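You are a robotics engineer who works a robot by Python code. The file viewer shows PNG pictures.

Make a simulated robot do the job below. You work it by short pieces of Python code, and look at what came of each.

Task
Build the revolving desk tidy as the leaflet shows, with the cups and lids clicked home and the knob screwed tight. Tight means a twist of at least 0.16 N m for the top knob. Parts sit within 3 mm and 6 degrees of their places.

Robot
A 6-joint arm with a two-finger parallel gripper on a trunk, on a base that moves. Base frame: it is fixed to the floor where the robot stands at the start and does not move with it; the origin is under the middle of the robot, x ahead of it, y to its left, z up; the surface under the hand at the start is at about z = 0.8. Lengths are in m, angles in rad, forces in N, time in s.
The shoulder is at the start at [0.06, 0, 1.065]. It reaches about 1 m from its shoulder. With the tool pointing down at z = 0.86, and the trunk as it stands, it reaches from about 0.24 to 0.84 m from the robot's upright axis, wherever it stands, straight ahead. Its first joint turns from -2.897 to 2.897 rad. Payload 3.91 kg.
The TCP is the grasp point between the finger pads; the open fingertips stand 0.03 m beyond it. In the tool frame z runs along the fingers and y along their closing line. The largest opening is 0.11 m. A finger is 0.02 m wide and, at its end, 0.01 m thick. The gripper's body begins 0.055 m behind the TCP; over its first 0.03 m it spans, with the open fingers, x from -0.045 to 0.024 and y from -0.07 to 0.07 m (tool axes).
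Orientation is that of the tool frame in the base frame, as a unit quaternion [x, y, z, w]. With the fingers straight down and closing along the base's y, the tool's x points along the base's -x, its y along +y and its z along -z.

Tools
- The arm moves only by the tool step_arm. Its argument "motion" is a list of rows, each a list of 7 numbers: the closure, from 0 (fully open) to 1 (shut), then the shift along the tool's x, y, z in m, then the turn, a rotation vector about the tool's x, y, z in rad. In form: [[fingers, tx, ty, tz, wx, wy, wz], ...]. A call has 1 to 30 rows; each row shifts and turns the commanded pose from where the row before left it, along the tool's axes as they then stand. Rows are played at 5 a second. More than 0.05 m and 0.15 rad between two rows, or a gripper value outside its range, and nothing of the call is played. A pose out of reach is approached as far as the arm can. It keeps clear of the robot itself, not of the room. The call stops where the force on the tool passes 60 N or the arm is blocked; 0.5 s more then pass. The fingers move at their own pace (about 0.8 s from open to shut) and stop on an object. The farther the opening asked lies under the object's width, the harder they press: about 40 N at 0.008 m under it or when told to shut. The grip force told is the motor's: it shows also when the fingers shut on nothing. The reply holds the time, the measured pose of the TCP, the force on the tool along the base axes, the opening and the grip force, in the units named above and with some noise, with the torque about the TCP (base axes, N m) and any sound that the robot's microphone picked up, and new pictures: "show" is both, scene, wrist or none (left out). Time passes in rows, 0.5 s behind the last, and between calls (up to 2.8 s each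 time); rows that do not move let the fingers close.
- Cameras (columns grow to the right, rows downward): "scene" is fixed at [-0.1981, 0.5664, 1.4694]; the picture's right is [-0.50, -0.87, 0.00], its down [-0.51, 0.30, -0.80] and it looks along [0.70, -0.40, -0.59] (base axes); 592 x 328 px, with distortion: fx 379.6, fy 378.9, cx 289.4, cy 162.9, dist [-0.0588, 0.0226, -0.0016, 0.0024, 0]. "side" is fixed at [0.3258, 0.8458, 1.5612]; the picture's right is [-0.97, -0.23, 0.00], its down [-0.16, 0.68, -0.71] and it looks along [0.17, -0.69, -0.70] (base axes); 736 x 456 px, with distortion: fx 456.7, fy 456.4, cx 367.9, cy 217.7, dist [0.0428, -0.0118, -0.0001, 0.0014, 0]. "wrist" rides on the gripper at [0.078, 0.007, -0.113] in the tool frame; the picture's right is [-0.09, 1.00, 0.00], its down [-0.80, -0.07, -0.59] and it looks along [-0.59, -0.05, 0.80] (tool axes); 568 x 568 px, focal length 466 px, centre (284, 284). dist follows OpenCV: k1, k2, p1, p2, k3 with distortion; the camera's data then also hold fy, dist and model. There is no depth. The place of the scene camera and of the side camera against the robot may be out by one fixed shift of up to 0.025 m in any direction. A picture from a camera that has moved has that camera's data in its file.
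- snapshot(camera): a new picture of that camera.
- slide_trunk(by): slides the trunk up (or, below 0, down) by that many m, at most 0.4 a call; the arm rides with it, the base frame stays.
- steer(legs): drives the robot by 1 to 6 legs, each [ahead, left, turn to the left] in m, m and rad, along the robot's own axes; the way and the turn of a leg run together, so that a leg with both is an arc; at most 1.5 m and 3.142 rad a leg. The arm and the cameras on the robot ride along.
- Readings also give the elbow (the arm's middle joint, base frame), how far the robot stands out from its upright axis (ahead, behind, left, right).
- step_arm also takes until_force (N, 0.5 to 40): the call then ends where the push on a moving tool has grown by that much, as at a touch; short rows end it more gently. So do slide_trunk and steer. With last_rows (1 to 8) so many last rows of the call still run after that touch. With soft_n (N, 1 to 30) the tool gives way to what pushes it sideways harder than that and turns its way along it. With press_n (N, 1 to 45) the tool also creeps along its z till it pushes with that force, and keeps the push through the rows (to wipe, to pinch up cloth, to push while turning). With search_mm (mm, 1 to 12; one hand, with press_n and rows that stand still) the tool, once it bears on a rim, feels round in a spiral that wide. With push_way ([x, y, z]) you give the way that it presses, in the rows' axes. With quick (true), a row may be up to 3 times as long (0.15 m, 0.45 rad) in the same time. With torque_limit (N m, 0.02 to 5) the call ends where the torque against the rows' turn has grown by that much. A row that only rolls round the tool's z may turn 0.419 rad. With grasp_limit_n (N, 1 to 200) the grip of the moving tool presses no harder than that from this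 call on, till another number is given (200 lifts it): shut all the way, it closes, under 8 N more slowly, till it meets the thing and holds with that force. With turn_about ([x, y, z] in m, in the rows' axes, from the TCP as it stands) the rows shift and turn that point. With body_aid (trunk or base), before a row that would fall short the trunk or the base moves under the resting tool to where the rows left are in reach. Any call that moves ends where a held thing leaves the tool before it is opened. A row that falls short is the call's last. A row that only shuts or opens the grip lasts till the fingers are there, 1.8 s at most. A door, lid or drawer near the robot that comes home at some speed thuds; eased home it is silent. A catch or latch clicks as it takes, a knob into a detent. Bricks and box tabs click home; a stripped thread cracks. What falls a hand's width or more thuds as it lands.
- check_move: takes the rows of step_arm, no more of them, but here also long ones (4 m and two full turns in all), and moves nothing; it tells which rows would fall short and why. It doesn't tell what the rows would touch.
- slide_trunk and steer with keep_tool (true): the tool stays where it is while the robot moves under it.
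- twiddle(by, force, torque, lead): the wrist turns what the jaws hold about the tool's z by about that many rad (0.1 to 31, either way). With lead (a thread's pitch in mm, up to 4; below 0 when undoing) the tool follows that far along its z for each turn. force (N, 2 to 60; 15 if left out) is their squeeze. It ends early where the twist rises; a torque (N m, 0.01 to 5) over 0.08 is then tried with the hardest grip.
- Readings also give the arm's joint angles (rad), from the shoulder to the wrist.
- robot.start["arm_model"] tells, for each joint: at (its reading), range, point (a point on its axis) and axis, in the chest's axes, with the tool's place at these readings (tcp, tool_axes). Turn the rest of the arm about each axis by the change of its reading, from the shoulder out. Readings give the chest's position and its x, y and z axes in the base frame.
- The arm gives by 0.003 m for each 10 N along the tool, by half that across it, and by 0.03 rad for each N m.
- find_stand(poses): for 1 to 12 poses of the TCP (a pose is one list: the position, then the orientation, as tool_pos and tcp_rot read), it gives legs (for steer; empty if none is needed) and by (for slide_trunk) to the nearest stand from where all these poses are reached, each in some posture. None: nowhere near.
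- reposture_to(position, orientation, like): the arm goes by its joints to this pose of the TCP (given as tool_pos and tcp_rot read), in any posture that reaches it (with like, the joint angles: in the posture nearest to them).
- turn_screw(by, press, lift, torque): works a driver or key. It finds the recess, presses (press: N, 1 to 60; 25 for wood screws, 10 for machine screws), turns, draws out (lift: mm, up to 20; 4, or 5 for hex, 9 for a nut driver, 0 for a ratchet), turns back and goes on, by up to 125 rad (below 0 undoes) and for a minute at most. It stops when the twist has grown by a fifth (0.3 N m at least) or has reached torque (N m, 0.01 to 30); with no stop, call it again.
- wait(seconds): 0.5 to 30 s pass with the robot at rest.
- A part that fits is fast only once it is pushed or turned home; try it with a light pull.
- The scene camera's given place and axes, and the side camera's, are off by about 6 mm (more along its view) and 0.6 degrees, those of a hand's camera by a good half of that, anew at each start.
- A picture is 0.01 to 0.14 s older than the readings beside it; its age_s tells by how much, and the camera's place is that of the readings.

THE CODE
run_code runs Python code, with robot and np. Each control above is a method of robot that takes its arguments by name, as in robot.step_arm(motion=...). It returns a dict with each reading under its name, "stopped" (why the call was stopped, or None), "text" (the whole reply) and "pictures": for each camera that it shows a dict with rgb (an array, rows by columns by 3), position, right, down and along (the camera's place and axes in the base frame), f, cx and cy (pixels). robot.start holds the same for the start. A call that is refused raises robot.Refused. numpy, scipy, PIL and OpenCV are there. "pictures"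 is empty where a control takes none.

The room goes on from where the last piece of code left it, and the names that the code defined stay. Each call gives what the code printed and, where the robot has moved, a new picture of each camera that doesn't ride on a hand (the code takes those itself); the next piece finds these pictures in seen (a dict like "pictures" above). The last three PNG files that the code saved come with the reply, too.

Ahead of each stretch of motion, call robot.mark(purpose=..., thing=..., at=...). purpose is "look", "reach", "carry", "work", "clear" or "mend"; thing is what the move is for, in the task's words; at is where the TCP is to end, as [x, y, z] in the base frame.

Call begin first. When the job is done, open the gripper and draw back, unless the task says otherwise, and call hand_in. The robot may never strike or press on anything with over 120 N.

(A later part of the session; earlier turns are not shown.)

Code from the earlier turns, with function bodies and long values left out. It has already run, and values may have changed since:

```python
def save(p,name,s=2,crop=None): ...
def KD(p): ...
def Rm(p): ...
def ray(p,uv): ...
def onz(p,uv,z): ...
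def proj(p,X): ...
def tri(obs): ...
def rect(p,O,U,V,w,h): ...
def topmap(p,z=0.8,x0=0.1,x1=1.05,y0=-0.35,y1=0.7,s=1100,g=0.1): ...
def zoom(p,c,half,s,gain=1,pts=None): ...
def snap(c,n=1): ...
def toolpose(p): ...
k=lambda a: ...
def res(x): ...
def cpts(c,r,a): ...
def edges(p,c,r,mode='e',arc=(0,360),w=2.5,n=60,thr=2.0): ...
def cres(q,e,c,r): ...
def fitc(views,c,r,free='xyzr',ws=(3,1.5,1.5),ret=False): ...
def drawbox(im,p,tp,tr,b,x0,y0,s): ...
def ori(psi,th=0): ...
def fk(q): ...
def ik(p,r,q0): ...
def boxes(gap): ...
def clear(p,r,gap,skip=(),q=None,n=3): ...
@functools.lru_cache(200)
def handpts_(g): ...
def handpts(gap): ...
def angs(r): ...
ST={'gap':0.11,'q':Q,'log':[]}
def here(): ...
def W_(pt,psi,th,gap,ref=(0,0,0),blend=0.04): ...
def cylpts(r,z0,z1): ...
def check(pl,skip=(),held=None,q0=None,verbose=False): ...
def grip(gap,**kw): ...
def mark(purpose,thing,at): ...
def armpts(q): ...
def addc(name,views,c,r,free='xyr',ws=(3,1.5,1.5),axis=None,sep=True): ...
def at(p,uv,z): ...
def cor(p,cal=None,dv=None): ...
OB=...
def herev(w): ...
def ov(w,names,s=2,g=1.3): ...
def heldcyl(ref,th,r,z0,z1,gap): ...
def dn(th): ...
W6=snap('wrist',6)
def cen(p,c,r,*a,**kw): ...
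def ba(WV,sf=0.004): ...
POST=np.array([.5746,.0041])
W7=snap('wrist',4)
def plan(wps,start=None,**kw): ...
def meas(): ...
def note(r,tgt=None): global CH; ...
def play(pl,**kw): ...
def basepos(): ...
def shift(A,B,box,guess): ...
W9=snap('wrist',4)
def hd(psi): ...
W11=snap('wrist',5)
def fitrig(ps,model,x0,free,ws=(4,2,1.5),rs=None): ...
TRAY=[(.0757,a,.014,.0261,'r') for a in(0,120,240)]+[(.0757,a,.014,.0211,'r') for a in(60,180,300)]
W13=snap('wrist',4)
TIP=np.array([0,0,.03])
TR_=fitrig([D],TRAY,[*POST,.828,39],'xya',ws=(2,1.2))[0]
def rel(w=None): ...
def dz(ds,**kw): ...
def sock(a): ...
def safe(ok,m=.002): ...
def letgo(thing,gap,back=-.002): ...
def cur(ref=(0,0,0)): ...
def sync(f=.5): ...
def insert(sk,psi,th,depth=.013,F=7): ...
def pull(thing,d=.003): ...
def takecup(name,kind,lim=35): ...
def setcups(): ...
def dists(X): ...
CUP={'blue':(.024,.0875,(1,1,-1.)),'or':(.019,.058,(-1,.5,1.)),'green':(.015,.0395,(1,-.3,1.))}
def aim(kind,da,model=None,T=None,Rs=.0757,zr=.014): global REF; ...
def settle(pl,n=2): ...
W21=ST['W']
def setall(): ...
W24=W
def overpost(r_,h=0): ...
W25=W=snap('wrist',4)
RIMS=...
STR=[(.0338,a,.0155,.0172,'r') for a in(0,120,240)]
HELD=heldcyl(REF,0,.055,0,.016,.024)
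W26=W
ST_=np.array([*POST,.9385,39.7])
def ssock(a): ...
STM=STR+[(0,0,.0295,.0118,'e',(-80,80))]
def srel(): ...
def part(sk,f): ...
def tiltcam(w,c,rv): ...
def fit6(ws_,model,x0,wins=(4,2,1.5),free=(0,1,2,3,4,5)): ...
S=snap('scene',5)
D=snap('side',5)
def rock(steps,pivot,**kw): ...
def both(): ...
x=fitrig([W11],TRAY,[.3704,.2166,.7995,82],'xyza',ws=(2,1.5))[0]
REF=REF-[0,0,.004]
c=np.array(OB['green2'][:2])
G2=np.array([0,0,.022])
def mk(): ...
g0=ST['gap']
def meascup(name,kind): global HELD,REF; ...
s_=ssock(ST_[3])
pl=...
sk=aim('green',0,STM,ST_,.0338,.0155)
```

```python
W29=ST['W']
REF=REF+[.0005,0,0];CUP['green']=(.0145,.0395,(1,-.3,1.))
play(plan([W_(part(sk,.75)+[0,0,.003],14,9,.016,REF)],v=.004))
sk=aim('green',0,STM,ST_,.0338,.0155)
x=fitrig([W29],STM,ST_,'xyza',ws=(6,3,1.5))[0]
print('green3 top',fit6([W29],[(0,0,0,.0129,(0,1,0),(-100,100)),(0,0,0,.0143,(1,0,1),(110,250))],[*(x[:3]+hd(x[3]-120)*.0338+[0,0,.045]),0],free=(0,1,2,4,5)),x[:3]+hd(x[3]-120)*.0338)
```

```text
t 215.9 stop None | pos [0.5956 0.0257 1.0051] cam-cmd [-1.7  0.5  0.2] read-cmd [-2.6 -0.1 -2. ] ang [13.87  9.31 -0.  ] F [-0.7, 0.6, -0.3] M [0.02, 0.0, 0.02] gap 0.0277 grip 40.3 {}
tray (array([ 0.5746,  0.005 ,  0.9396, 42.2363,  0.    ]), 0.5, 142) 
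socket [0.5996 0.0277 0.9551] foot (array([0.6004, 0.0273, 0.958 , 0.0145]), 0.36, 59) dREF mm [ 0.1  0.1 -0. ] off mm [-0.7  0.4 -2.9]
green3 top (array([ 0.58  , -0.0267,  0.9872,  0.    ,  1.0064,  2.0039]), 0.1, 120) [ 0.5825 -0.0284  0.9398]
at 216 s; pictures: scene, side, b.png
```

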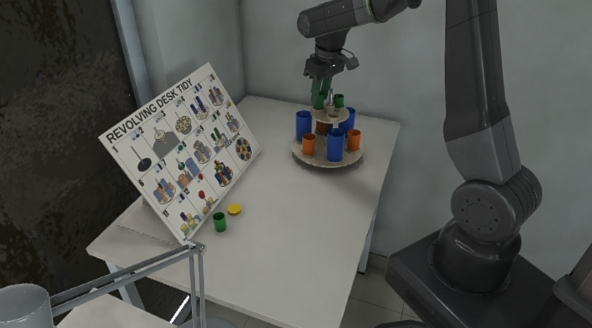

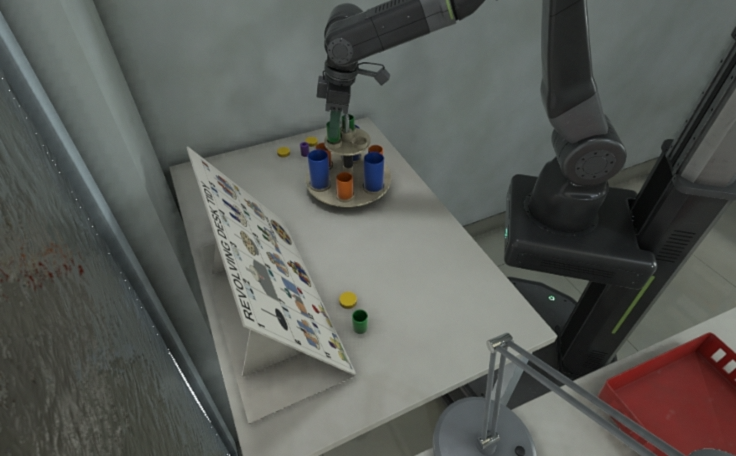

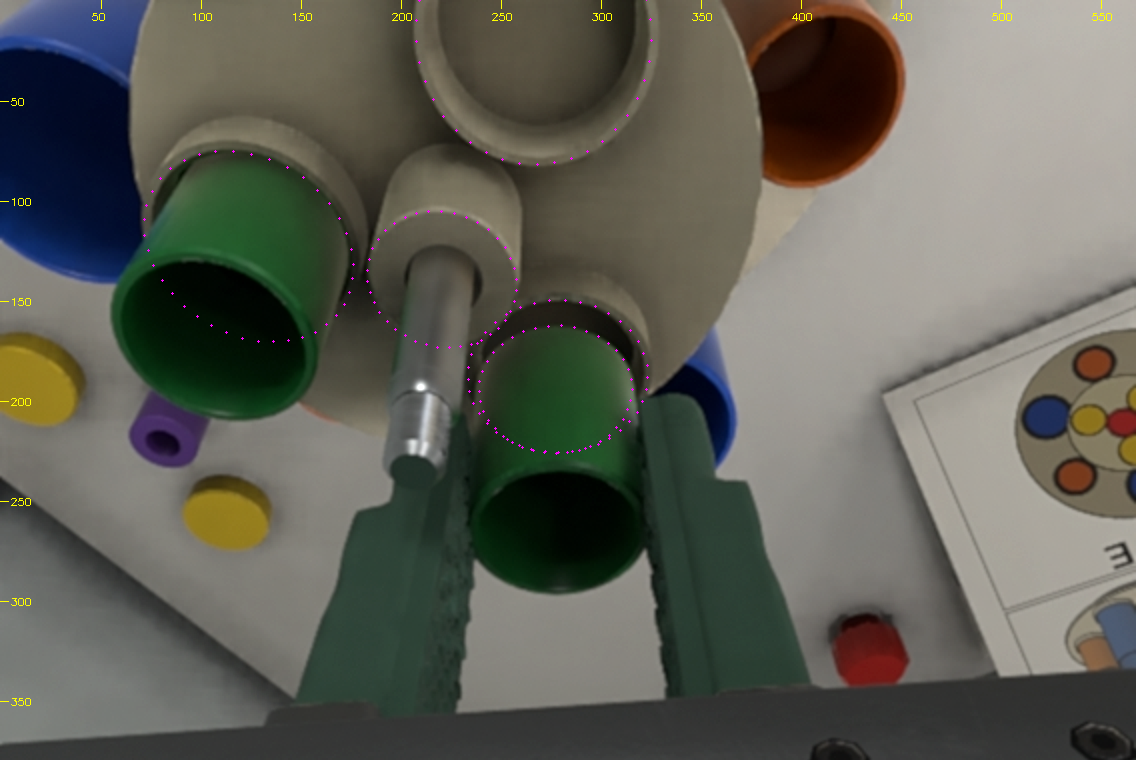

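```python
CUP['green']=(.015,.038,(1,-.3,1.))
def presshome(sk,az,depth,lean=2.2,f=.8,extra=.010):
    b=cur(REF);d=(sk-b)*f;d[2]=0;down=b[2]-(sk[2]-depth);n=int(np.ceil(down/.0035));ax=hd(az+90)
    st=[(d*(i==0)+[0,0,-down/n],[0,0,0]) for i in range(n)]
    r=rock(st,REF,until_force=8);print('foot',meas()+ST['RC'].apply(REF))
    if r['stopped'] and (meas()+ST['RC'].apply(REF))[2]>sk[2]-depth+.004:return r
    if r.get('heard'):return r
    r=rock([(-extra/4,ax*lean/3*(i<3)) for i in range(4)],REF);print('foot',meas()+ST['RC'].apply(REF));return r
r=presshome(sk,42,.010);both()
```

```text
t 217.0 stop None | pos [0.5949 0.0267 0.9937] cam-cmd [-0.4  0.4  1.1] read-cmd [-1.1  0.3 -0.2] ang [13.85  9.35 -0.05] F [0.9, 0.2, 0.3] M [0.02, 0.01, -0.01] gap 0.0277 grip 40.3 {}
foot [0.599  0.0278 0.9459]
t 218.2 stop None | pos [0.5961 0.0263 0.9916] cam-cmd [-0.8 -1.7  8.6] read-cmd [-1.1 -0.8  7.9] ang [13.93  7.48 -1.27] F [0.6, -0.6, 18.0] M [-0.08, 0.09, 0.0] gap 0.0277 grip 39.4 {}
foot [0.5988 0.0263 0.9437]
tray (array([ 0.5773,  0.0032,  0.9374, 42.0654, -0.4277, -1.567 ]), 0.42, 170) 
cup (array([ 0.5868,  0.0246,  0.9904,  0.    , -2.4092, -2.9893]), 0.37, 52)
cup top in tray frame [0.011  0.021  0.0529]
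at 218 s; pictures: scene, side, b.png
```

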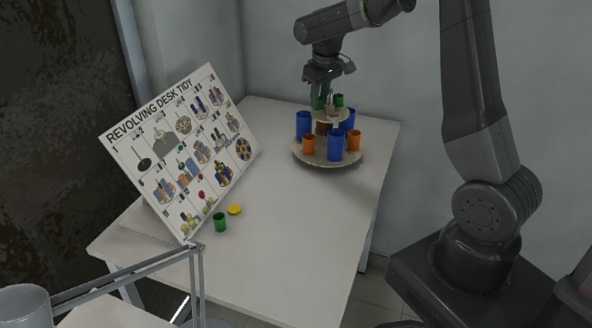

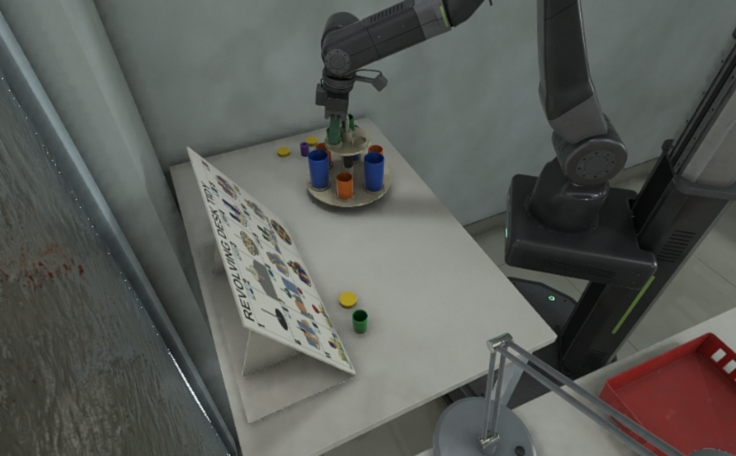

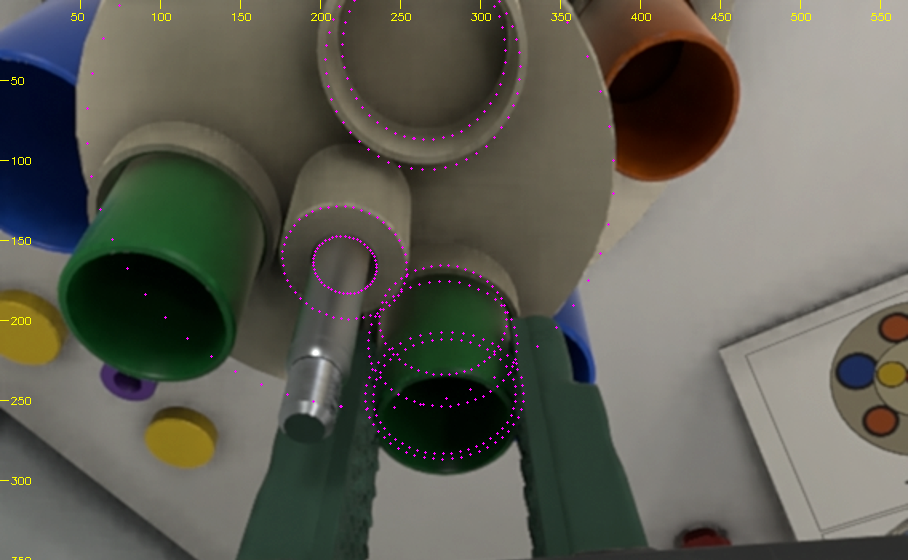

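```python
def unload(az,d,lean=2.2,side=np.zeros(3)):
    ax=hd(az+90);return rock([(np.array([0,0,d/2])+side/2,-ax*lean/2)]*2,REF)
unload(42,.0095,side=-hd(132)*.0015)
ST_[3]=40.;OB['green2']=[*ssock(ST_[3])[:2],.015,.9445,.984];OB['green3']=[*ssock(ST_[3]-120)[:2],.015,.9445,.984]
c=np.array([.442,.401])
def mk():
    t0=cur(G2)
    return plan([W_(t0+[.002,.006,.06],14,9,.038,G2,blend=.025),W_([.56,.16,1.02],16,9,.044,G2,blend=.06),W_([c[0]-.004,c[1]-.006,.895],20,8,.046,G2,blend=.04),W_([*c,.828],20,8,.046,G2)])
g0=ST['gap'];ST['gap']=.038;sync(.6);safe(check(mk(),skip=('table',)),.003);ST['gap']=g0
mark('clear','green cup',ST['PC']);grip(.038);pl=mk();mark('reach','green cup',pl['poses'][-1][0]);play(pl)
D=snap('side',6);S=snap('scene',6)
GR=[(.0338,a,.0435,.0146,(1,-.3,1.),(110,250)) for a in(0,120,240)]
x=fitrig([D,S],[GR[0],GR[2],STR[1]],ST_,'xyza',ws=(2,1.2));print('small tray',x,'large',fitrig([D,S],RIMS,TR_[:4],'xyza',ws=(2,1.2)))
def meascup(name,kind):
    global REF,HELD
    r_,h_,col=CUP[kind];c=np.array(OB[name][:2]);W=snap('wrist',4);p,rr=here();ST['Wpick']=W
    top=fitc([(W,col,(100,260))],[*c,.8015+h_],.0145,'xy',ws=(9,5,2,1.5))
    REF=rr.inv().apply(top[0][:3]-[0,0,h_]-p);print('top',top,'REF',REF);th=angs(ST['RC'])[1];a=np.linspace(0,6.28,40)
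    save(zoom(W,(278,210),150,2.4,1.3,proj(cor(W),np.vstack([cpts(top[0][:3],r_,a),cpts(top[0][:3]-[0,0,h_],r_,a)]))),'a.png',1)
    assert abs(REF[1])<.001,'fit'
    HELD=heldcyl(REF,th,r_,0,h_,2*r_);del OB[name];sync(.3)
takecup('green1','green',45)
s_=ssock(ST_[3]+120)
pl=settle(plan([W_(cur(REF)+[-.004,-.006,.07],19,8,.016,REF,blend=.03),W_(s_+[-.02,.05,.05],-3,8,.016,REF,blend=.05),W_(s_+[0,0,.046],-5,8,.016,REF,blend=.014),W_(s_+[0,0,.016],-5,8,.016,REF)]))
safe(check(pl,held=HELD,skip=('table',)),.005);mark('carry','green cup',W_(s_,-5,8,0,REF));play(pl)
sk=aim('green',120,STM,ST_,.0338,.0155)
```

```text
t 218.9 stop None | pos [0.5956 0.0258 0.9923] cam-cmd [-1.5  0.9 -0.3] read-cmd [-0.6  0.2 -0.7] ang [13.91  9.31 -0.04] F [0.0, -0.6, 0.2] M [0.03, -0.02, -0.01] gap 0.0277 grip 40.0 {}
rows 16 ikerr 0.0000 maxdq 0.08 min|q6| 0.71 qend [-0.96  0.84  0.    1.48 -0.12  0.71  0.7 ]
   [(0.0021, 'green2', 'fL', 0), (0.0071, 'green1', 'fR', 14), (0.0099, 'post', 'fL2', 0), (0.0122, 'shub', 'fL', 0), (0.0165, 'green3', 'fL', 0), (0.0169, 'lid1', 'fL', 15)]
Traceback (most recent call last):
  File "code85", line 10, in <module>
    g0=ST['gap'];ST['gap']=.038;sync(.6);safe(check(mk(),skip=('table',)),.003);ST['gap']=g0
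                                         ~~~~^^^^^^^^^^^^^^^^^^^^^^^^^^^^^^^^^^
  File "code37", line 7, in safe
    if not(ok[0]>m and ok[1]<.001 and ok[2]<.33):raise Exception('plan not clear %s'%(ok,))
                                                 ^^^^^^^^^^^^^^^^^^^^^^^^^^^^^^^^^^^^^^^^^^
Exception: plan not clear (0.0021, np.float64(1.9051111834147593e-09), np.float64(0.08192359644583358))
at 219 s; pictures: scene, side
```

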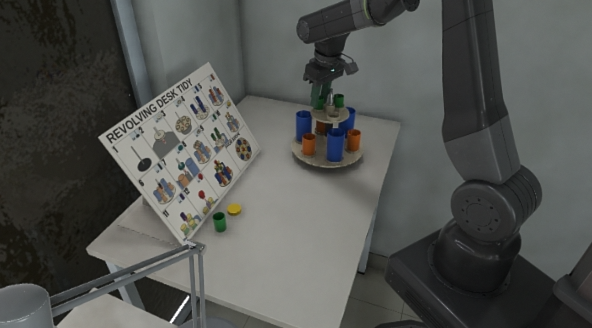

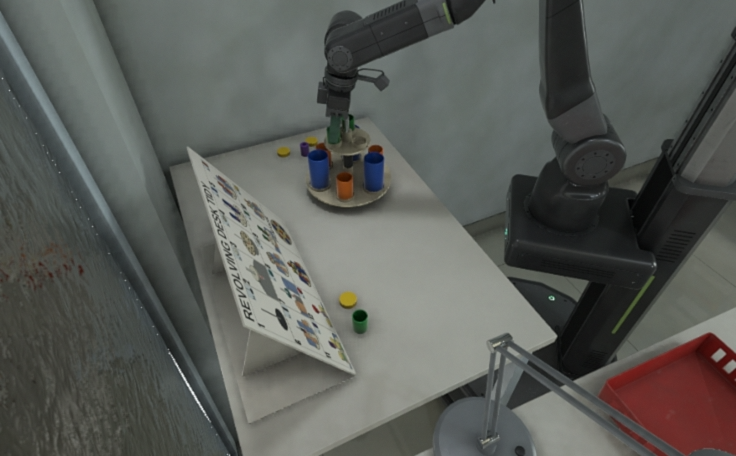

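```python
OB['green2'][:2]=cur(REF)[:2]
def mk():
    t0=cur(G2)
    return plan([W_(t0+[.002,.001,.062],14,9,.041,G2,blend=.025),W_([.56,.16,1.02],16,9,.044,G2,blend=.06),W_([c[0]-.004,c[1]-.006,.895],20,8,.046,G2,blend=.04),W_([*c,.828],20,8,.046,G2)])
ST['gap']=.041;safe(check(mk(),skip=('table',)),.003)
mark('clear','green cup',ST['PC']);grip(.041);pl=mk();mark('reach','green cup',pl['poses'][-1][0]);play(pl)
D=snap('side',6);S=snap('scene',6)
GR=[(.0338,a,.0435,.0146,(1,-.3,1.),(110,250)) for a in(0,120,240)]
x=fitrig([D,S],[GR[0],GR[2],STR[1]],ST_,'xyza',ws=(2,1.2));print('small tray',x,'large',fitrig([D,S],RIMS,TR_[:4],'xyza',ws=(2,1.2)))
def meascup(name,kind):
    global REF,HELD
    r_,h_,col=CUP[kind];c=np.array(OB[name][:2]);W=snap('wrist',4);p,rr=here();ST['Wpick']=W
    top=fitc([(W,col,(100,260))],[*c,.8015+h_],.0145,'xy',ws=(9,5,2,1.5))
    REF=rr.inv().apply(top[0][:3]-[0,0,h_]-p);print('top',top,'REF',REF);th=angs(ST['RC'])[1];a=np.linspace(0,6.28,40)
    save(zoom(W,(278,210),150,2.4,1.3,proj(cor(W),np.vstack([cpts(top[0][:3],r_,a),cpts(top[0][:3]-[0,0,h_],r_,a)]))),'a.png',1)
    assert abs(REF[1])<.001,'fit'
    HELD=heldcyl(REF,th,r_,0,h_,2*r_);del OB[name];sync(.3)
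takecup('green1','green',45)
s_=ssock(ST_[3]+120)
pl=settle(plan([W_(cur(REF)+[-.004,-.006,.07],19,8,.016,REF,blend=.03),W_(s_+[-.02,.05,.05],-3,8,.016,REF,blend=.05),W_(s_+[0,0,.046],-5,8,.016,REF,blend=.014),W_(s_+[0,0,.017],-5,8,.016,REF)]))
safe(check(pl,held=HELD,skip=('table',)),.004);mark('carry','green cup',W_(s_,-5,8,0,REF));play(pl)
sk=aim('green',120,STM,ST_,.0338,.0155)
```

```text
rows 16 ikerr 0.0000 maxdq 0.08 min|q6| 0.71 qend [-0.96  0.84  0.    1.48 -0.12  0.71  0.7 ]
   [(0.0056, 'green2', 'fR', 0), (0.0071, 'green1', 'fR', 14), (0.0103, 'post', 'fL2', 0), (0.0124, 'shub', 'fL', 0), (0.0146, 'green3', 'fL', 0), (0.0169, 'lid1', 'fL', 15)]
t 219.7 stop None | pos [0.5967 0.0263 0.9929] cam-cmd [0.5 0.6 0.9] read-cmd [ 0.8  1.1 -0.7] ang [13.91  9.32 -0.06] F [0.9, -0.1, -0.4] M [-0.02, 0.02, 0.04] gap 0.0411 grip 0.0 {'mean force': [0.17, 0.41, 0.45]}
t 223.9 stop None | pos [0.4404 0.4006 0.8502] cam-cmd [1.5 0.7 0.3] read-cmd [ 1.   0.9 -0.4] ang [19.76  8.35  0.17] F [0.7, 0.1, -0.4] M [0.01, 0.01, -0.01] gap 0.0472 grip 0.0 {}
small tray (array([ 0.5752,  0.0039,  0.9372, 42.7856,  0.    ]), 0.19, 336) large (array([ 0.5749,  0.0044,  0.8261, 39.7777,  0.    ]), 0.22, 560)
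t 224.7 stop None | pos [0.4401 0.3985 0.8498] cam-cmd [ 0.8 -1.7  0.6] read-cmd [ 1.2 -0.9 -1.4] ang [19.72  8.17  0.15] F [-0.1, 0.2, -0.4] M [-0.02, -0.02, -0.01] gap 0.0288 grip 39.7 {'mean force': [-0.26, -0.24, 0.06]}
top (array([0.4432, 0.3994, 0.8395, 0.0145]), 0.19, 50) REF [ 0.0036 -0.0001  0.0489]
rows 17 ikerr 0.0000 maxdq 0.09 min|q6| 0.73 qend [-0.19  0.46  0.    1.57 -0.05  0.98  0.3 ]
   [(0.0068, 'shub', 'held', 14), (0.0075, 'stray', 'held', 14), (0.0138, 'post', 'held', 13), (0.0179, 'shub', 'fL', 14), (0.0182, 'post', 'fL', 13), (0.0202, 'green3', 'fL', 14)]
t 228.4 stop None | pos [0.5398 0.0156 1.0118] cam-cmd [ 0.1 -0.8  1.5] read-cmd [0.3 0.1 0.5] ang [-5.04  8.26  0.19] F [0.6, 0.0, -0.8] M [0.0, -0.03, 0.03] gap 0.0288 grip 40.0 {'mean force': [-0.42, 0.08, -0.38]}
tray (array([ 0.5738,  0.0027,  0.9387, 41.2067,  0.    ]), 0.22, 77) 
socket [0.5418 0.0136 0.9542] foot (array([0.5431, 0.0152, 0.9631, 0.015 ]), 0.1, 60) dREF mm [ 0.1  0.2 -0. ] off mm [-1.3 -1.6 -8.9]
at 228 s; pictures: scene, side, a.png, b.png
```

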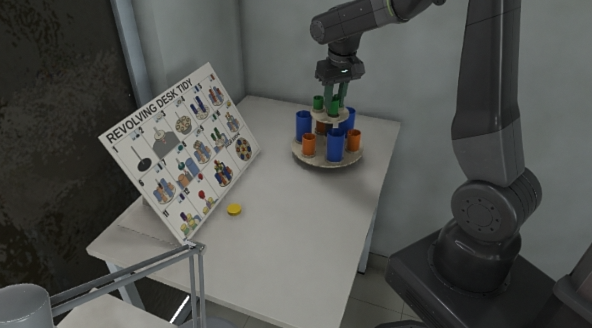

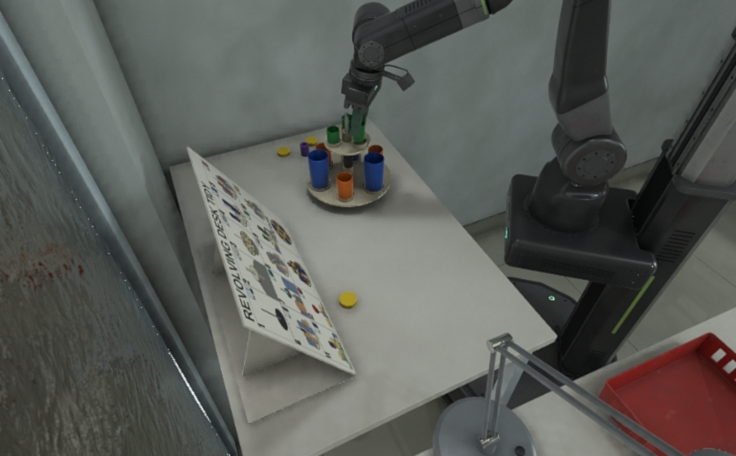

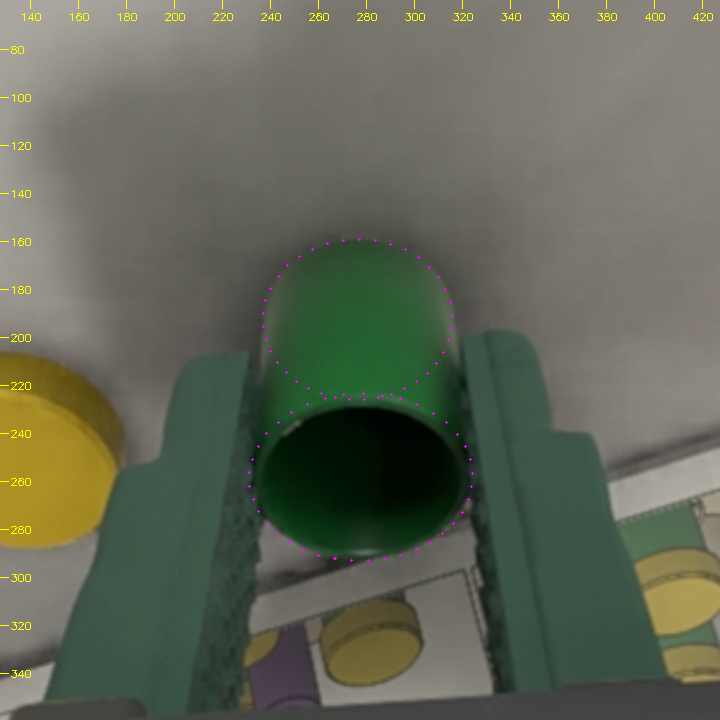

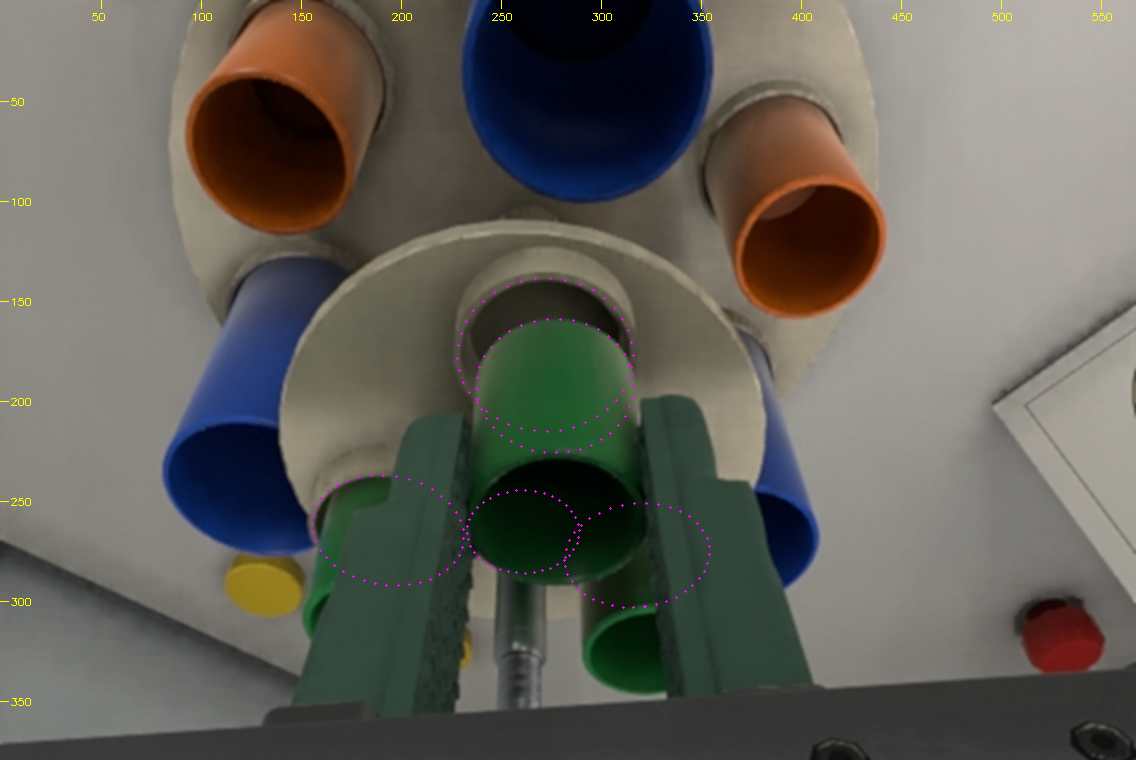

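```python
r=presshome(sk,161,.010,f=.85,extra=.011)
w=snap('wrist',3);save(zoom(w,(278,210),150,2.4,1.3),'b.png',1)
for w,cc in((W24,OB['lid1'][:2]),):
    t=fitc([(w,(-1,-1,2),(100,260))],[*cc,.8105],.017,'xy',ws=(6,3,1.5));print(t,fitc([(w,'-',(-70,70))],t[0][:3],.017,'r',ws=(4,2)),fitc([(w,(-1,-1,2),(-88,88))],[*cc,.8008],.0175,'xyr',ws=(6,3,1.5)))
save(np.hstack([zoom(W24,(515,215),52,6,1.3),zoom(W13,(68,287),26,12,1.3)]),'a.png',1)
```

```text
t 230.5 stop None | pos [0.5388 0.0151 0.9935] cam-cmd [-0.3  1.4  1.1] read-cmd [ 0.5  1.1 -1.1] ang [-4.93  8.32  0.17] F [0.0, -0.3, 1.1] M [-0.05, -0.06, -0.01] gap 0.0288 grip 40.0 {}
foot [0.542  0.0149 0.9446]
t 231.4 stop None | pos [0.5367 0.0153 0.9915] cam-cmd [-0.   1.2 10.2] read-cmd [-0.6  0.4  8.1] ang [-4.91 11.4  -0.52] F [2.5, -1.4, 26.8] M [-0.06, -0.16, -0.04] gap 0.0288 grip 39.8 {}
foot [0.5417 0.0144 0.9427]
(array([0.4802, 0.351 , 0.8105, 0.017 ]), 0.1, 60) (array([0.4802, 0.351 , 0.8105, 0.0191]), 0.38, 54) (array([0.4801, 0.3496, 0.8008, 0.0175]), 0.11, 60)
at 231 s; pictures: scene, side, b.png, a.png
```

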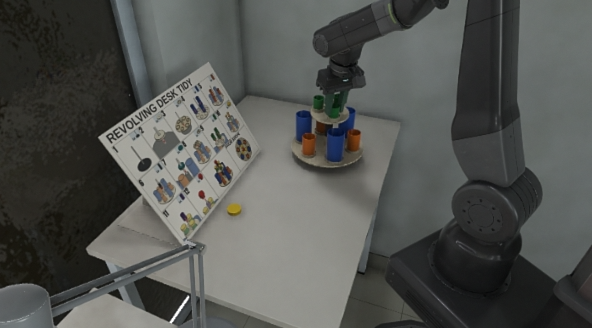

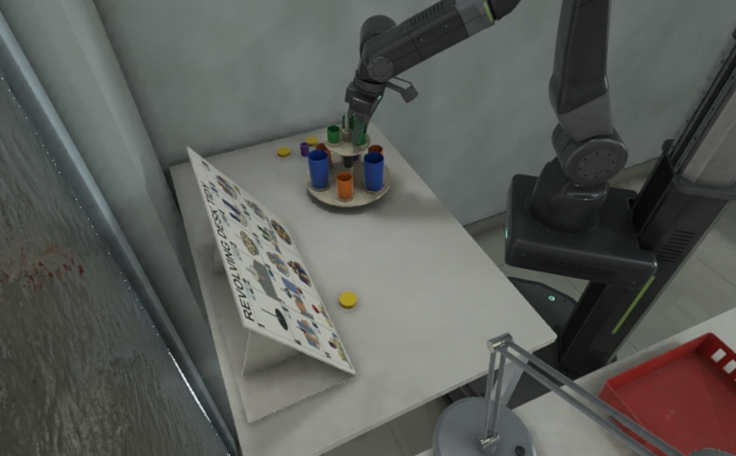

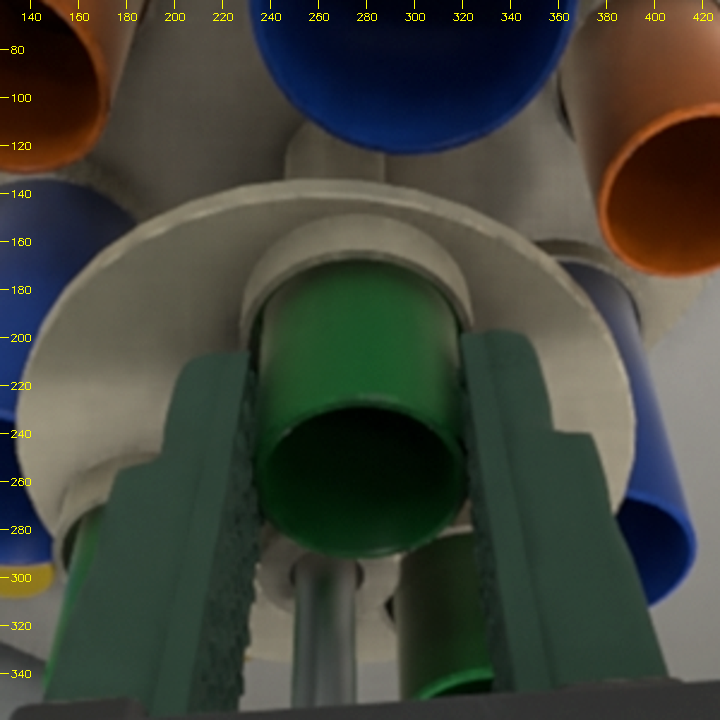

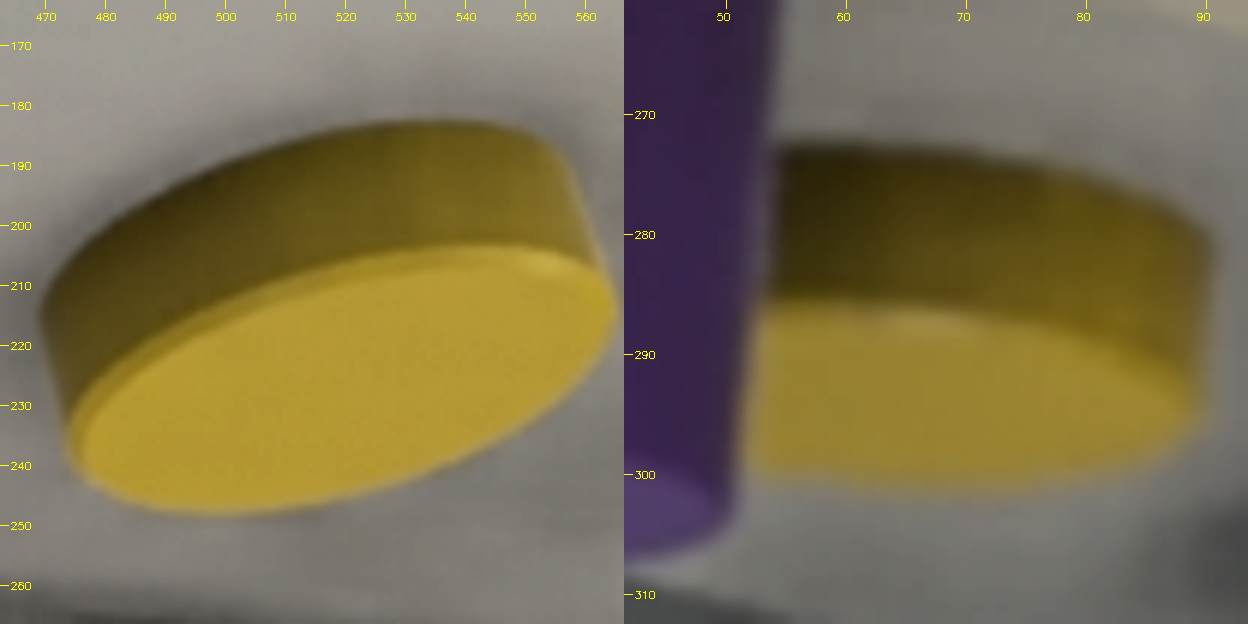

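```python
unload(161,.011,side=-hd(251)*.001)
ST_[3]=41.;OB['green1']=[*cur(REF)[:2],.015,.9445,.984]
c=np.array([.4805,.3497]);OB['lid1'][4]=OB['lid2'][4]=OB['lid3'][4]=.8112
def mk():
    t0=cur(TIP)
    return settle(plan([W_(t0+[-.004,.001,.06],-5,7,.042,TIP,blend=.025),W_([.52,.15,1.0],5,4,.046,TIP,blend=.06),W_([*c,.88],10,0,.05,TIP,blend=.04),W_([*c,.817],10,0,.05,TIP)]),1)
ST['gap']=.042;safe(check(mk(),skip=('table',)),.003)
mark('clear','green cup',ST['PC']);grip(.042);sync(.5);pl=mk();mark('reach','yellow lid',W_([*c,.803],10,0,0,TIP));play(pl)
YC=(-1,-1,2.)
LID=[(0,0,.010,.0165,YC,(130,230)),(0,0,.009,.0175,'-',(-60,60)),(0,0,0,.0175,YC,(-85,85))]
def fitlid(c,z=.8012,show='a.png'):
    w=snap('wrist',4);x=fitrig([w],LID,[*c,z,0],'xy',ws=(9,5,2));y=fitrig([w],LID,x[0],'xyz',ws=(2,1.5));print('lid',x,y)
    save(zoom(w,(278,210),80,4,1.3,proj(cor(w),fitrig.pts)),show,1);return w,x[0][:3],y[0][:3]
w,x,y=fitlid(c)
D=snap('side',6);S=snap('scene',6);print('small tray',fitrig([D,S],GR,ST_,'xyza',ws=(2,1.2)))
```

```text
t 232.1 stop None | pos [0.5385 0.0161 0.9934] cam-cmd [-0.4  1.4  1.6] read-cmd [-0.8  1.1 -1.7] ang [-4.95  8.25 -0.03] F [-0.6, 0.1, 2.7] M [-0.03, -0.05, 0.01] gap 0.0288 grip 40.5 {}
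rows 16 ikerr 0.0000 maxdq 0.10 min|q6| 0.88 qend [-0.82  0.87  0.    1.39 -0.    0.88  0.64]
   [(0.0061, 'green1', 'fL', 0), (0.0096, 'lid1', 'fR', 14), (0.0179, 'shub', 'fL', 0), (0.0188, 'green3', 'fL', 0), (0.0211, 'stray', 'fL', 0), (0.022, 'post', 'fL', 0)]
t 232.9 stop None | pos [0.5377 0.016  0.9934] cam-cmd [-1.2  1.1  0.7] read-cmd [-1.5  1.2 -0.9] ang [-4.86  8.25 -0.06] F [-1.6, 0.2, -0.5] M [0.02, 0.02, 0.02] gap 0.0419 grip 0.1 {'mean force': [0.25, -0.45, 1.51]}
t 236.6 stop None | pos [0.4798 0.3492 0.845 ] cam-cmd [-0.1 -0.1 -1.7] read-cmd [-1.2 -0.7 -3.1] ang [ 9.73  0.37 -0.24] F [0.1, -0.6, -0.2] M [0.01, -0.03, 0.0] gap 0.0507 grip 0.1 {}
lid (array([0.4812, 0.3498, 0.8012, 0.    , 0.    ]), 0.6, 173) (array([0.4802, 0.3497, 0.8035, 0.    , 0.    ]), 0.2, 170)
small tray (array([ 0.5754,  0.0056,  0.9381, 40.2518,  0.    ]), 0.2, 347)
at 237 s; pictures: scene, side, a.png
```

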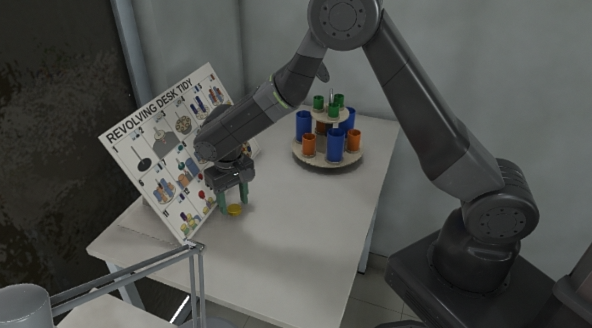

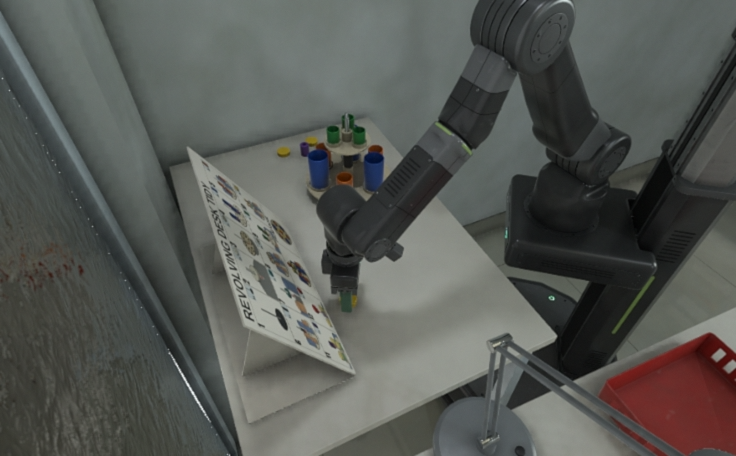

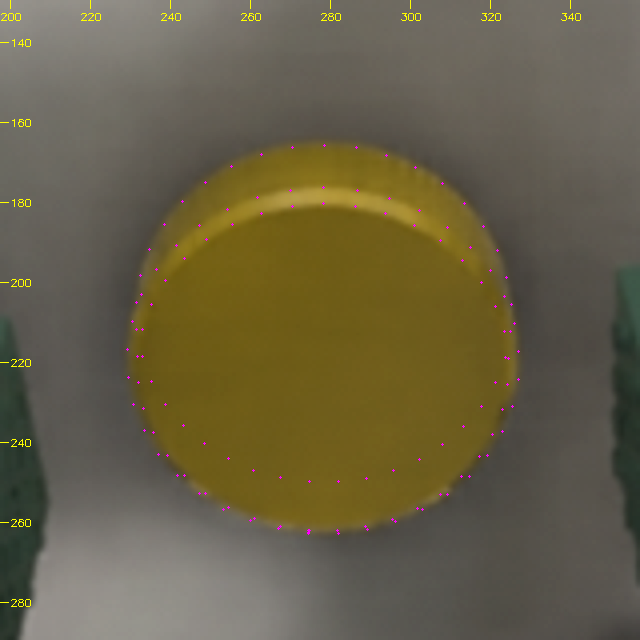

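```python
LID=[(0,0,.0102,.0167,YC,(130,230)),(0,0,.0092,.0177,'-',(-60,60)),(0,0,0,.0177,YC,(-85,85))]
ST_[3]=40.5
def takelid(name,c,psi,th,ref):
    global REF,HELD
    ST['PC']=here()[0];play(plan([W_([*c,.8032],psi,th,.05,ref)],v=.005),until_force=4)
    r=grip(.02,grasp_limit_n=45);assert abs(r['finger_gap']-.0335)<.003
    w,x,y=fitlid(c,show='c.png');p,rr=here();REF=rr.inv().apply((x+y)/2-p);print('REF',REF);assert abs(REF[1])<.001
    HELD=heldcyl(REF,th,.0177,0,.01,.035);del OB[name];sync(.4)
GC=(1,-1.,1.)
GM=[(.0338,a,.0435,.0143,GC,(100,260)) for a in(0,120,240)]+[(.0338,a,.0435,.0130,(0,1,0),(-80,80)) for a in(0,120,240)]+[(.0338,a,.0155,.0172,'r',(-90,90)) for a in(0,120,240)]
def aimlid(da,skip=()):
    W=snap('wrist',5);p,rr=here();ST['W']=W;b=p+rr.apply(REF)
    model=[m for m in GM if not((m[1]%360) in skip and m[2]>.03)]+[(0,0,.0295,.0118,'e',(-80,80)),(0,0,.0295,.006,'+',(-100,100))]
    x=fitrig([W],model,ST_,'xya',ws=(8,4,2));x=fitrig([W],model,x[0],'xyza',ws=(2,1.5));pts=fitrig.pts;t=x[0][:3]+hd(x[0][3]+da)*.0338+[0,0,.0435]
    try:y=fitc([(W,(0,1,0),(-75,75))],t,.013,'xy',ws=(4,2,1.5))
    except Exception:y=(t,9,0)
    print('tray',x,'\nrim by tray',t,'rim itself',y,'lid',b,'off mm',np.round((y[0][:3]-b)*1e3,1),'| chain',np.round((y[0][:3]-cur(REF))*1e3,1))
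    a=np.linspace(0,6.28,40);save(zoom(W,(278,190),180,2.6,1.4,proj(cor(W),np.vstack([pts[::2],cpts(y[0][:3],.013,a),cpts(b,.0177,a)]))),'b.png',1)
    ST['PC']=p;return y[0][:3]
takelid('lid1',(x[:2]+y[:2])/2,10,0,TIP)
s_=ssock(ST_[3]+120)+[0,0,.038]
pl=settle(plan([W_(cur(REF)+[-.003,-.006,.07],9,0,.02,REF,blend=.03),W_(s_+[-.018,.05,.045],-8,0,.02,REF,blend=.05),W_(s_+[0,0,.042],-10,0,.02,REF,blend=.014),W_(s_+[0,0,.018],-10,0,.02,REF)]))
safe(check(pl,held=HELD,skip=('table',)),.004);mark('carry','yellow lid',W_(s_-[0,0,.007],-10,0,0,REF));play(pl)
sk=aimlid(120)
```

```text
t 237.9 stop None | pos [0.4802 0.3503 0.8352] cam-cmd [0.2 0.6 2.6] read-cmd [-1.2  0.8  0.6] ang [ 9.72  0.36 -0.13] F [0.3, 0.7, 0.0] M [0.0, 0.01, 0.01] gap 0.0507 grip 0.1 {}
t 238.9 stop None | pos [0.4805 0.3507 0.8338] cam-cmd [0.  1.4 1.6] read-cmd [-0.4  0.9 -1.3] ang [ 9.78  0.3  -0.24] F [1.2, -0.4, 1.1] M [0.0, 0.02, -0.01] gap 0.0341 grip 40.0 {'mean force': [0.03, 0.07, 0.18]}
lid (array([0.4813, 0.3511, 0.8012, 0.    , 0.    ]), 0.57, 177) (array([0.4804, 0.3511, 0.8031, 0.    , 0.    ]), 0.21, 174)
REF [0.     0.0001 0.0327]
rows 16 ikerr 0.0000 maxdq 0.08 min|q6| 0.88 qend [-0.16  0.49  0.    1.43 -0.    1.22  0.34]
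   [(0.0113, 'post', 'held', 12), (0.0165, 'green1', 'held', 13), (0.0193, 'green1', 'fL', 13), (0.0216, 'post', 'fL', 12), (0.0266, 'leaflet', 'fR', 0), (0.029, 'green3', 'fL', 13)]
t 243.0 stop None | pos [0.5421 0.014  1.0344] cam-cmd [-0.8 -0.7  2.4] read-cmd [-0.5 -1.7 -0.8] ang [-9.84  0.17  0.16] F [0.2, -0.2, 0.1] M [-0.02, 0.0, -0.02] gap 0.0341 grip 40.5 {'mean force': [0.28, 0.2, -0.05]}
tray (array([ 0.5742,  0.0048,  0.9412, 40.3811,  0.    ]), 0.41, 185) 
rim by tray [0.5424 0.0162 0.9847] rim itself (array([0.5426, 0.0163, 0.9847, 0.013 ]), 0.1, 43) lid [0.542  0.0148 1.0029] off mm [  0.5   1.5 -18.2] | chain [ -0.2   0.9 -15.8]
at 243 s; pictures: scene, side, c.png, b.png
```

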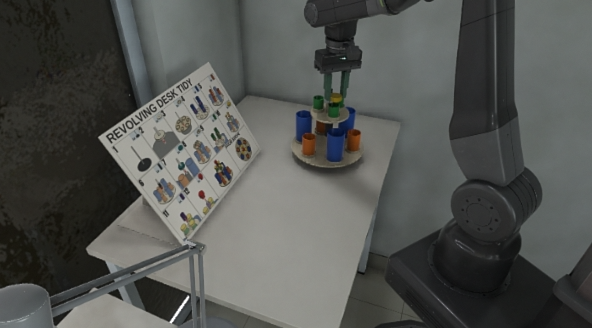

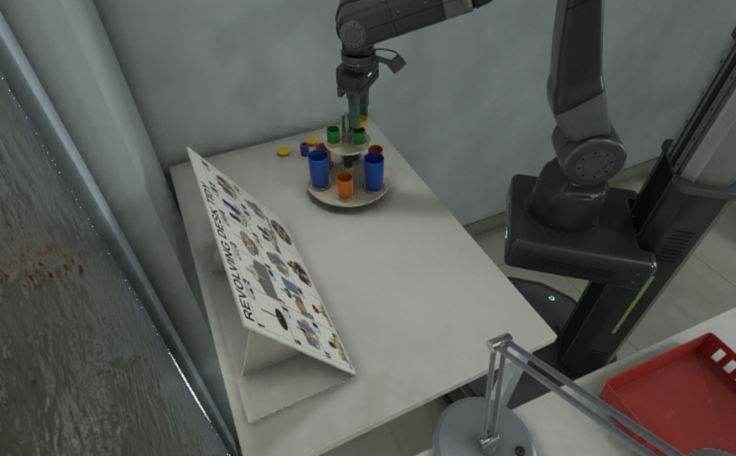

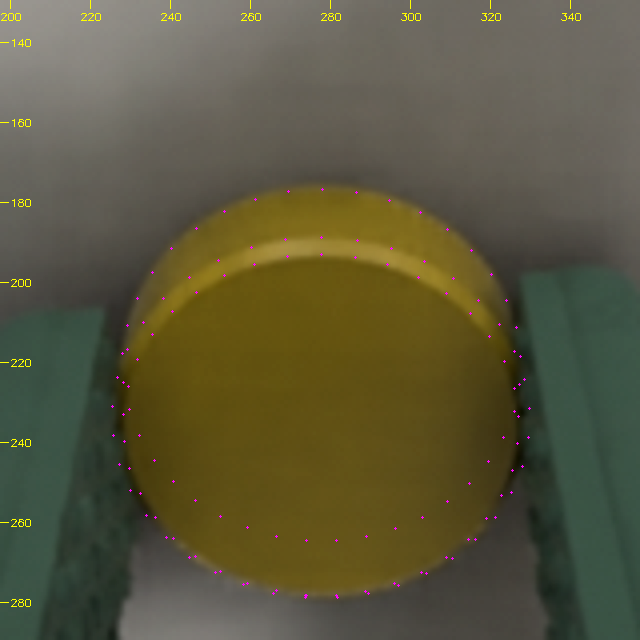

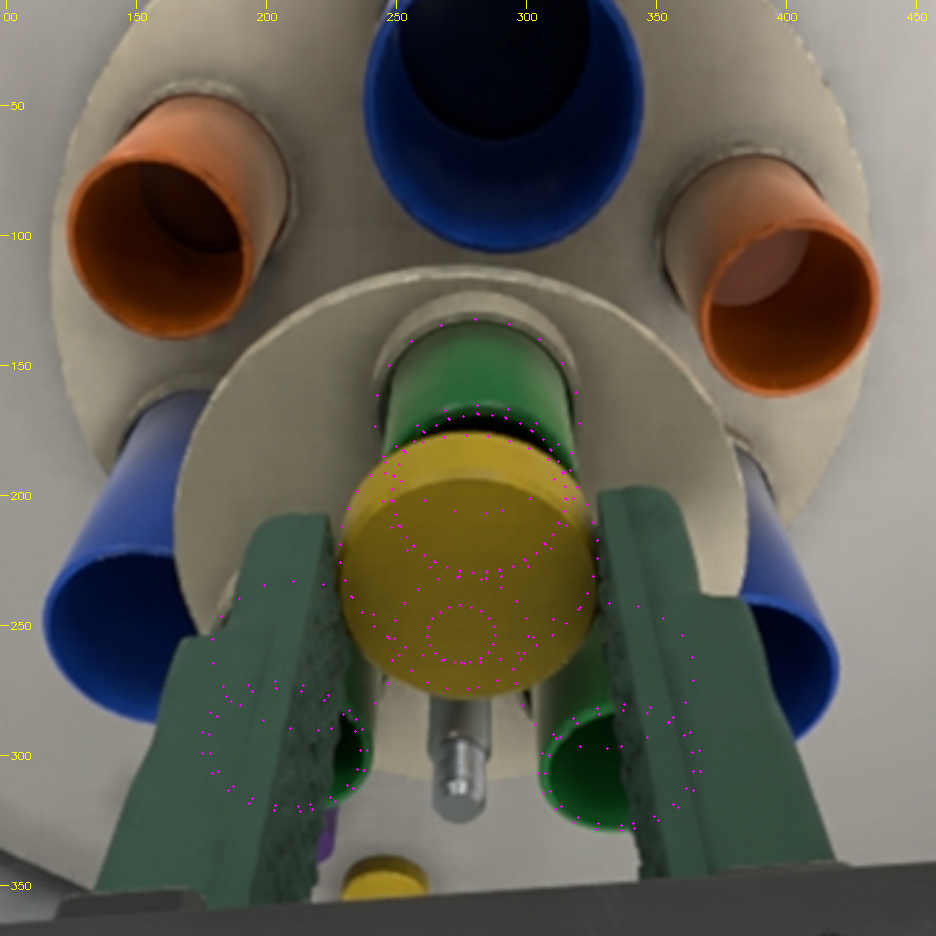

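```python
def presslid(sk,az,f=.8,extra=.010,lean=2.2):
    b=cur(REF);d=(sk-b)*f;d[2]=0;down=b[2]-(sk[2]-.008);n=int(np.ceil(down/.004));ax=hd(az+90)
    r=rock([(d*(i==0)+[0,0,-down/n],[0,0,0]) for i in range(n)],REF,until_force=6);z=(here()[0]+ST['RC'].apply(REF));print('lid foot',z,'under rim',sk[2]-z[2]);ST['lean']=0;ST['load']=0
    if r.get('heard') or sk[2]-z[2]<.003:return r
    mark('work','yellow lid',ST['PC']-[0,0,.002])
    r=rock([(-extra/4,ax*lean/3*(i<3)) for i in range(4)],REF+[0,0,.025]);z=(here()[0]+ST['RC'].apply(REF));print('lid foot',z,'under rim',sk[2]-z[2]);ST['lean']=lean;ST['load']=extra;return r
r=presslid(sk,160.4)
def look3(c=(331,104),d=(347,128)):
    w=snap('wrist',3);S=snap('scene',4);D=snap('side',4);save(np.hstack([zoom(w,(278,210),120,2,1.3),zoom(S,c,30,8,1.3),zoom(D,d,30,8,1.3)]),'b.png',1);return w
w=look3()
```

```text
t 244.9 stop stopped in row 7: the force on the tool changed by as much as was asked; the commanded pose now lies on the row's line, as far along as the tool got | pos [0.5435 0.0169 1.016 ] cam-cmd [1.5 1.2 0.7] read-cmd [ 0.6  1.  -1.5] ang [-9.92  0.23 -0.02] F [-0.8, 0.0, 1.7] M [-0.01, 0.01, 0.03] gap 0.0341 grip 40.3 {}
lid foot [0.5439 0.0172 0.9839] under rim 0.000808832660151193
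at 245 s; pictures: scene, side, b.png
```

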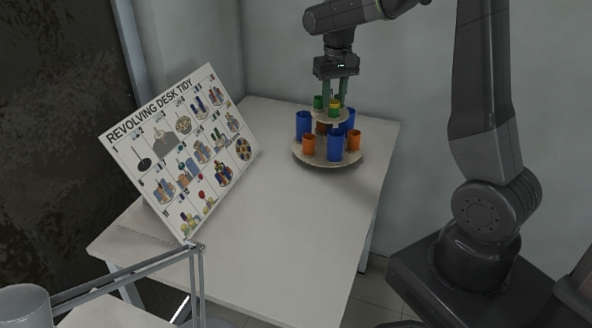

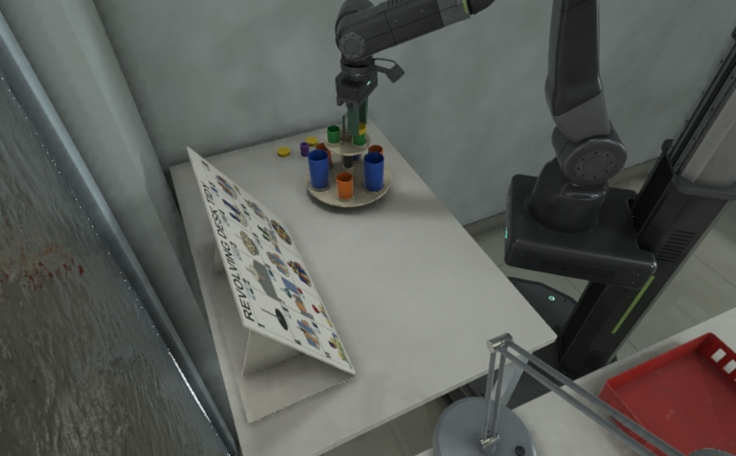

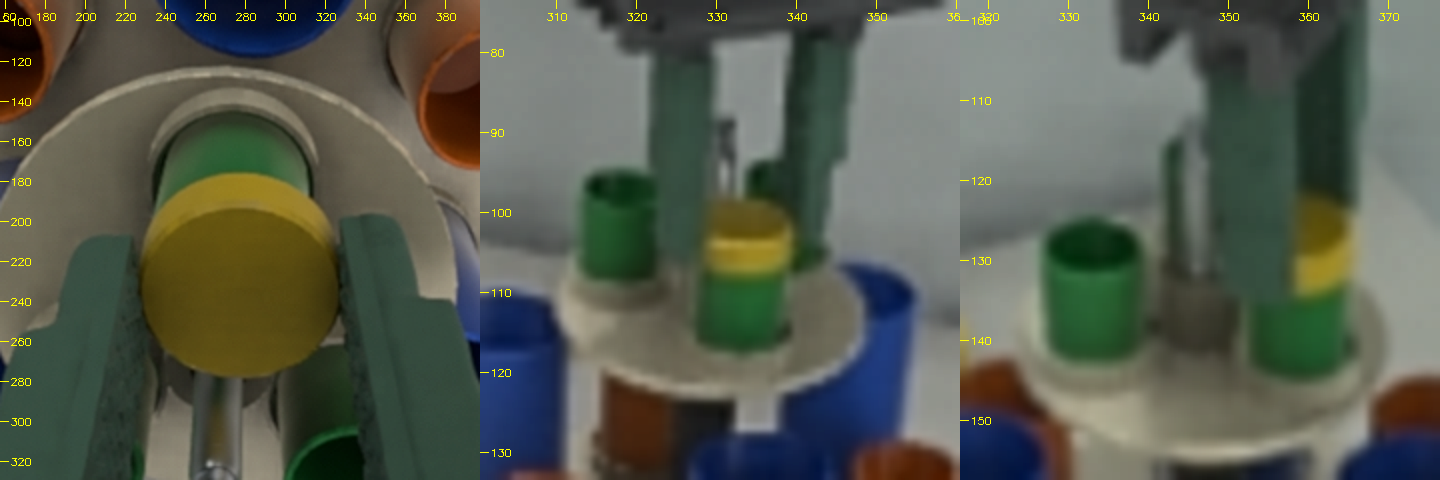

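```python
W30=ST['W'];W=snap('wrist',6)
def under(W,da):
    p,rr=toolpose(W);b=p+rr.apply(REF)
    M=[(.0338,da,.0155,.0166,(1,-.6,.3),(-85,85)),(.0338,da,.0055,.018,'-',(-70,70)),(0,0,.0005,.0555,'-',(-60,60))]
    s=np.r_[POST,.9395]+hd(ST_[3]+da)*.0338
    a=fitc([(W,'-',(-80,80))],s+[0,0,.0055],.018,'xy',ws=(6,3,1.5));c_=fitc([(W,(1,0,.5),(-85,85))],a[0][:3]+[0,0,.01],.0166,'xy',ws=(4,2,1.5));print('ring foot',a,'ring top',c_,'lid',b);return a,c_,b
under(W30,120);under(W,120)
save(np.hstack([zoom(v,(278,175),60,5.5,1.4) for v in(W30,W)]),'b.png',1)
```

```text
ring foot (array([0.5424, 0.0161, 0.945 , 0.018 ]), 0.1, 60) ring top (array([0.5424, 0.0161, 0.955 , 0.0166]), 0.01, 60) lid [0.542  0.0148 1.0029]
ring foot (array([0.5426, 0.0159, 0.945 , 0.018 ]), 0.1, 60) ring top (array([0.5422, 0.016 , 0.955 , 0.0166]), 0.2, 60) lid [0.5441 0.0172 0.9839]
at 245 s; pictures: b.png
```

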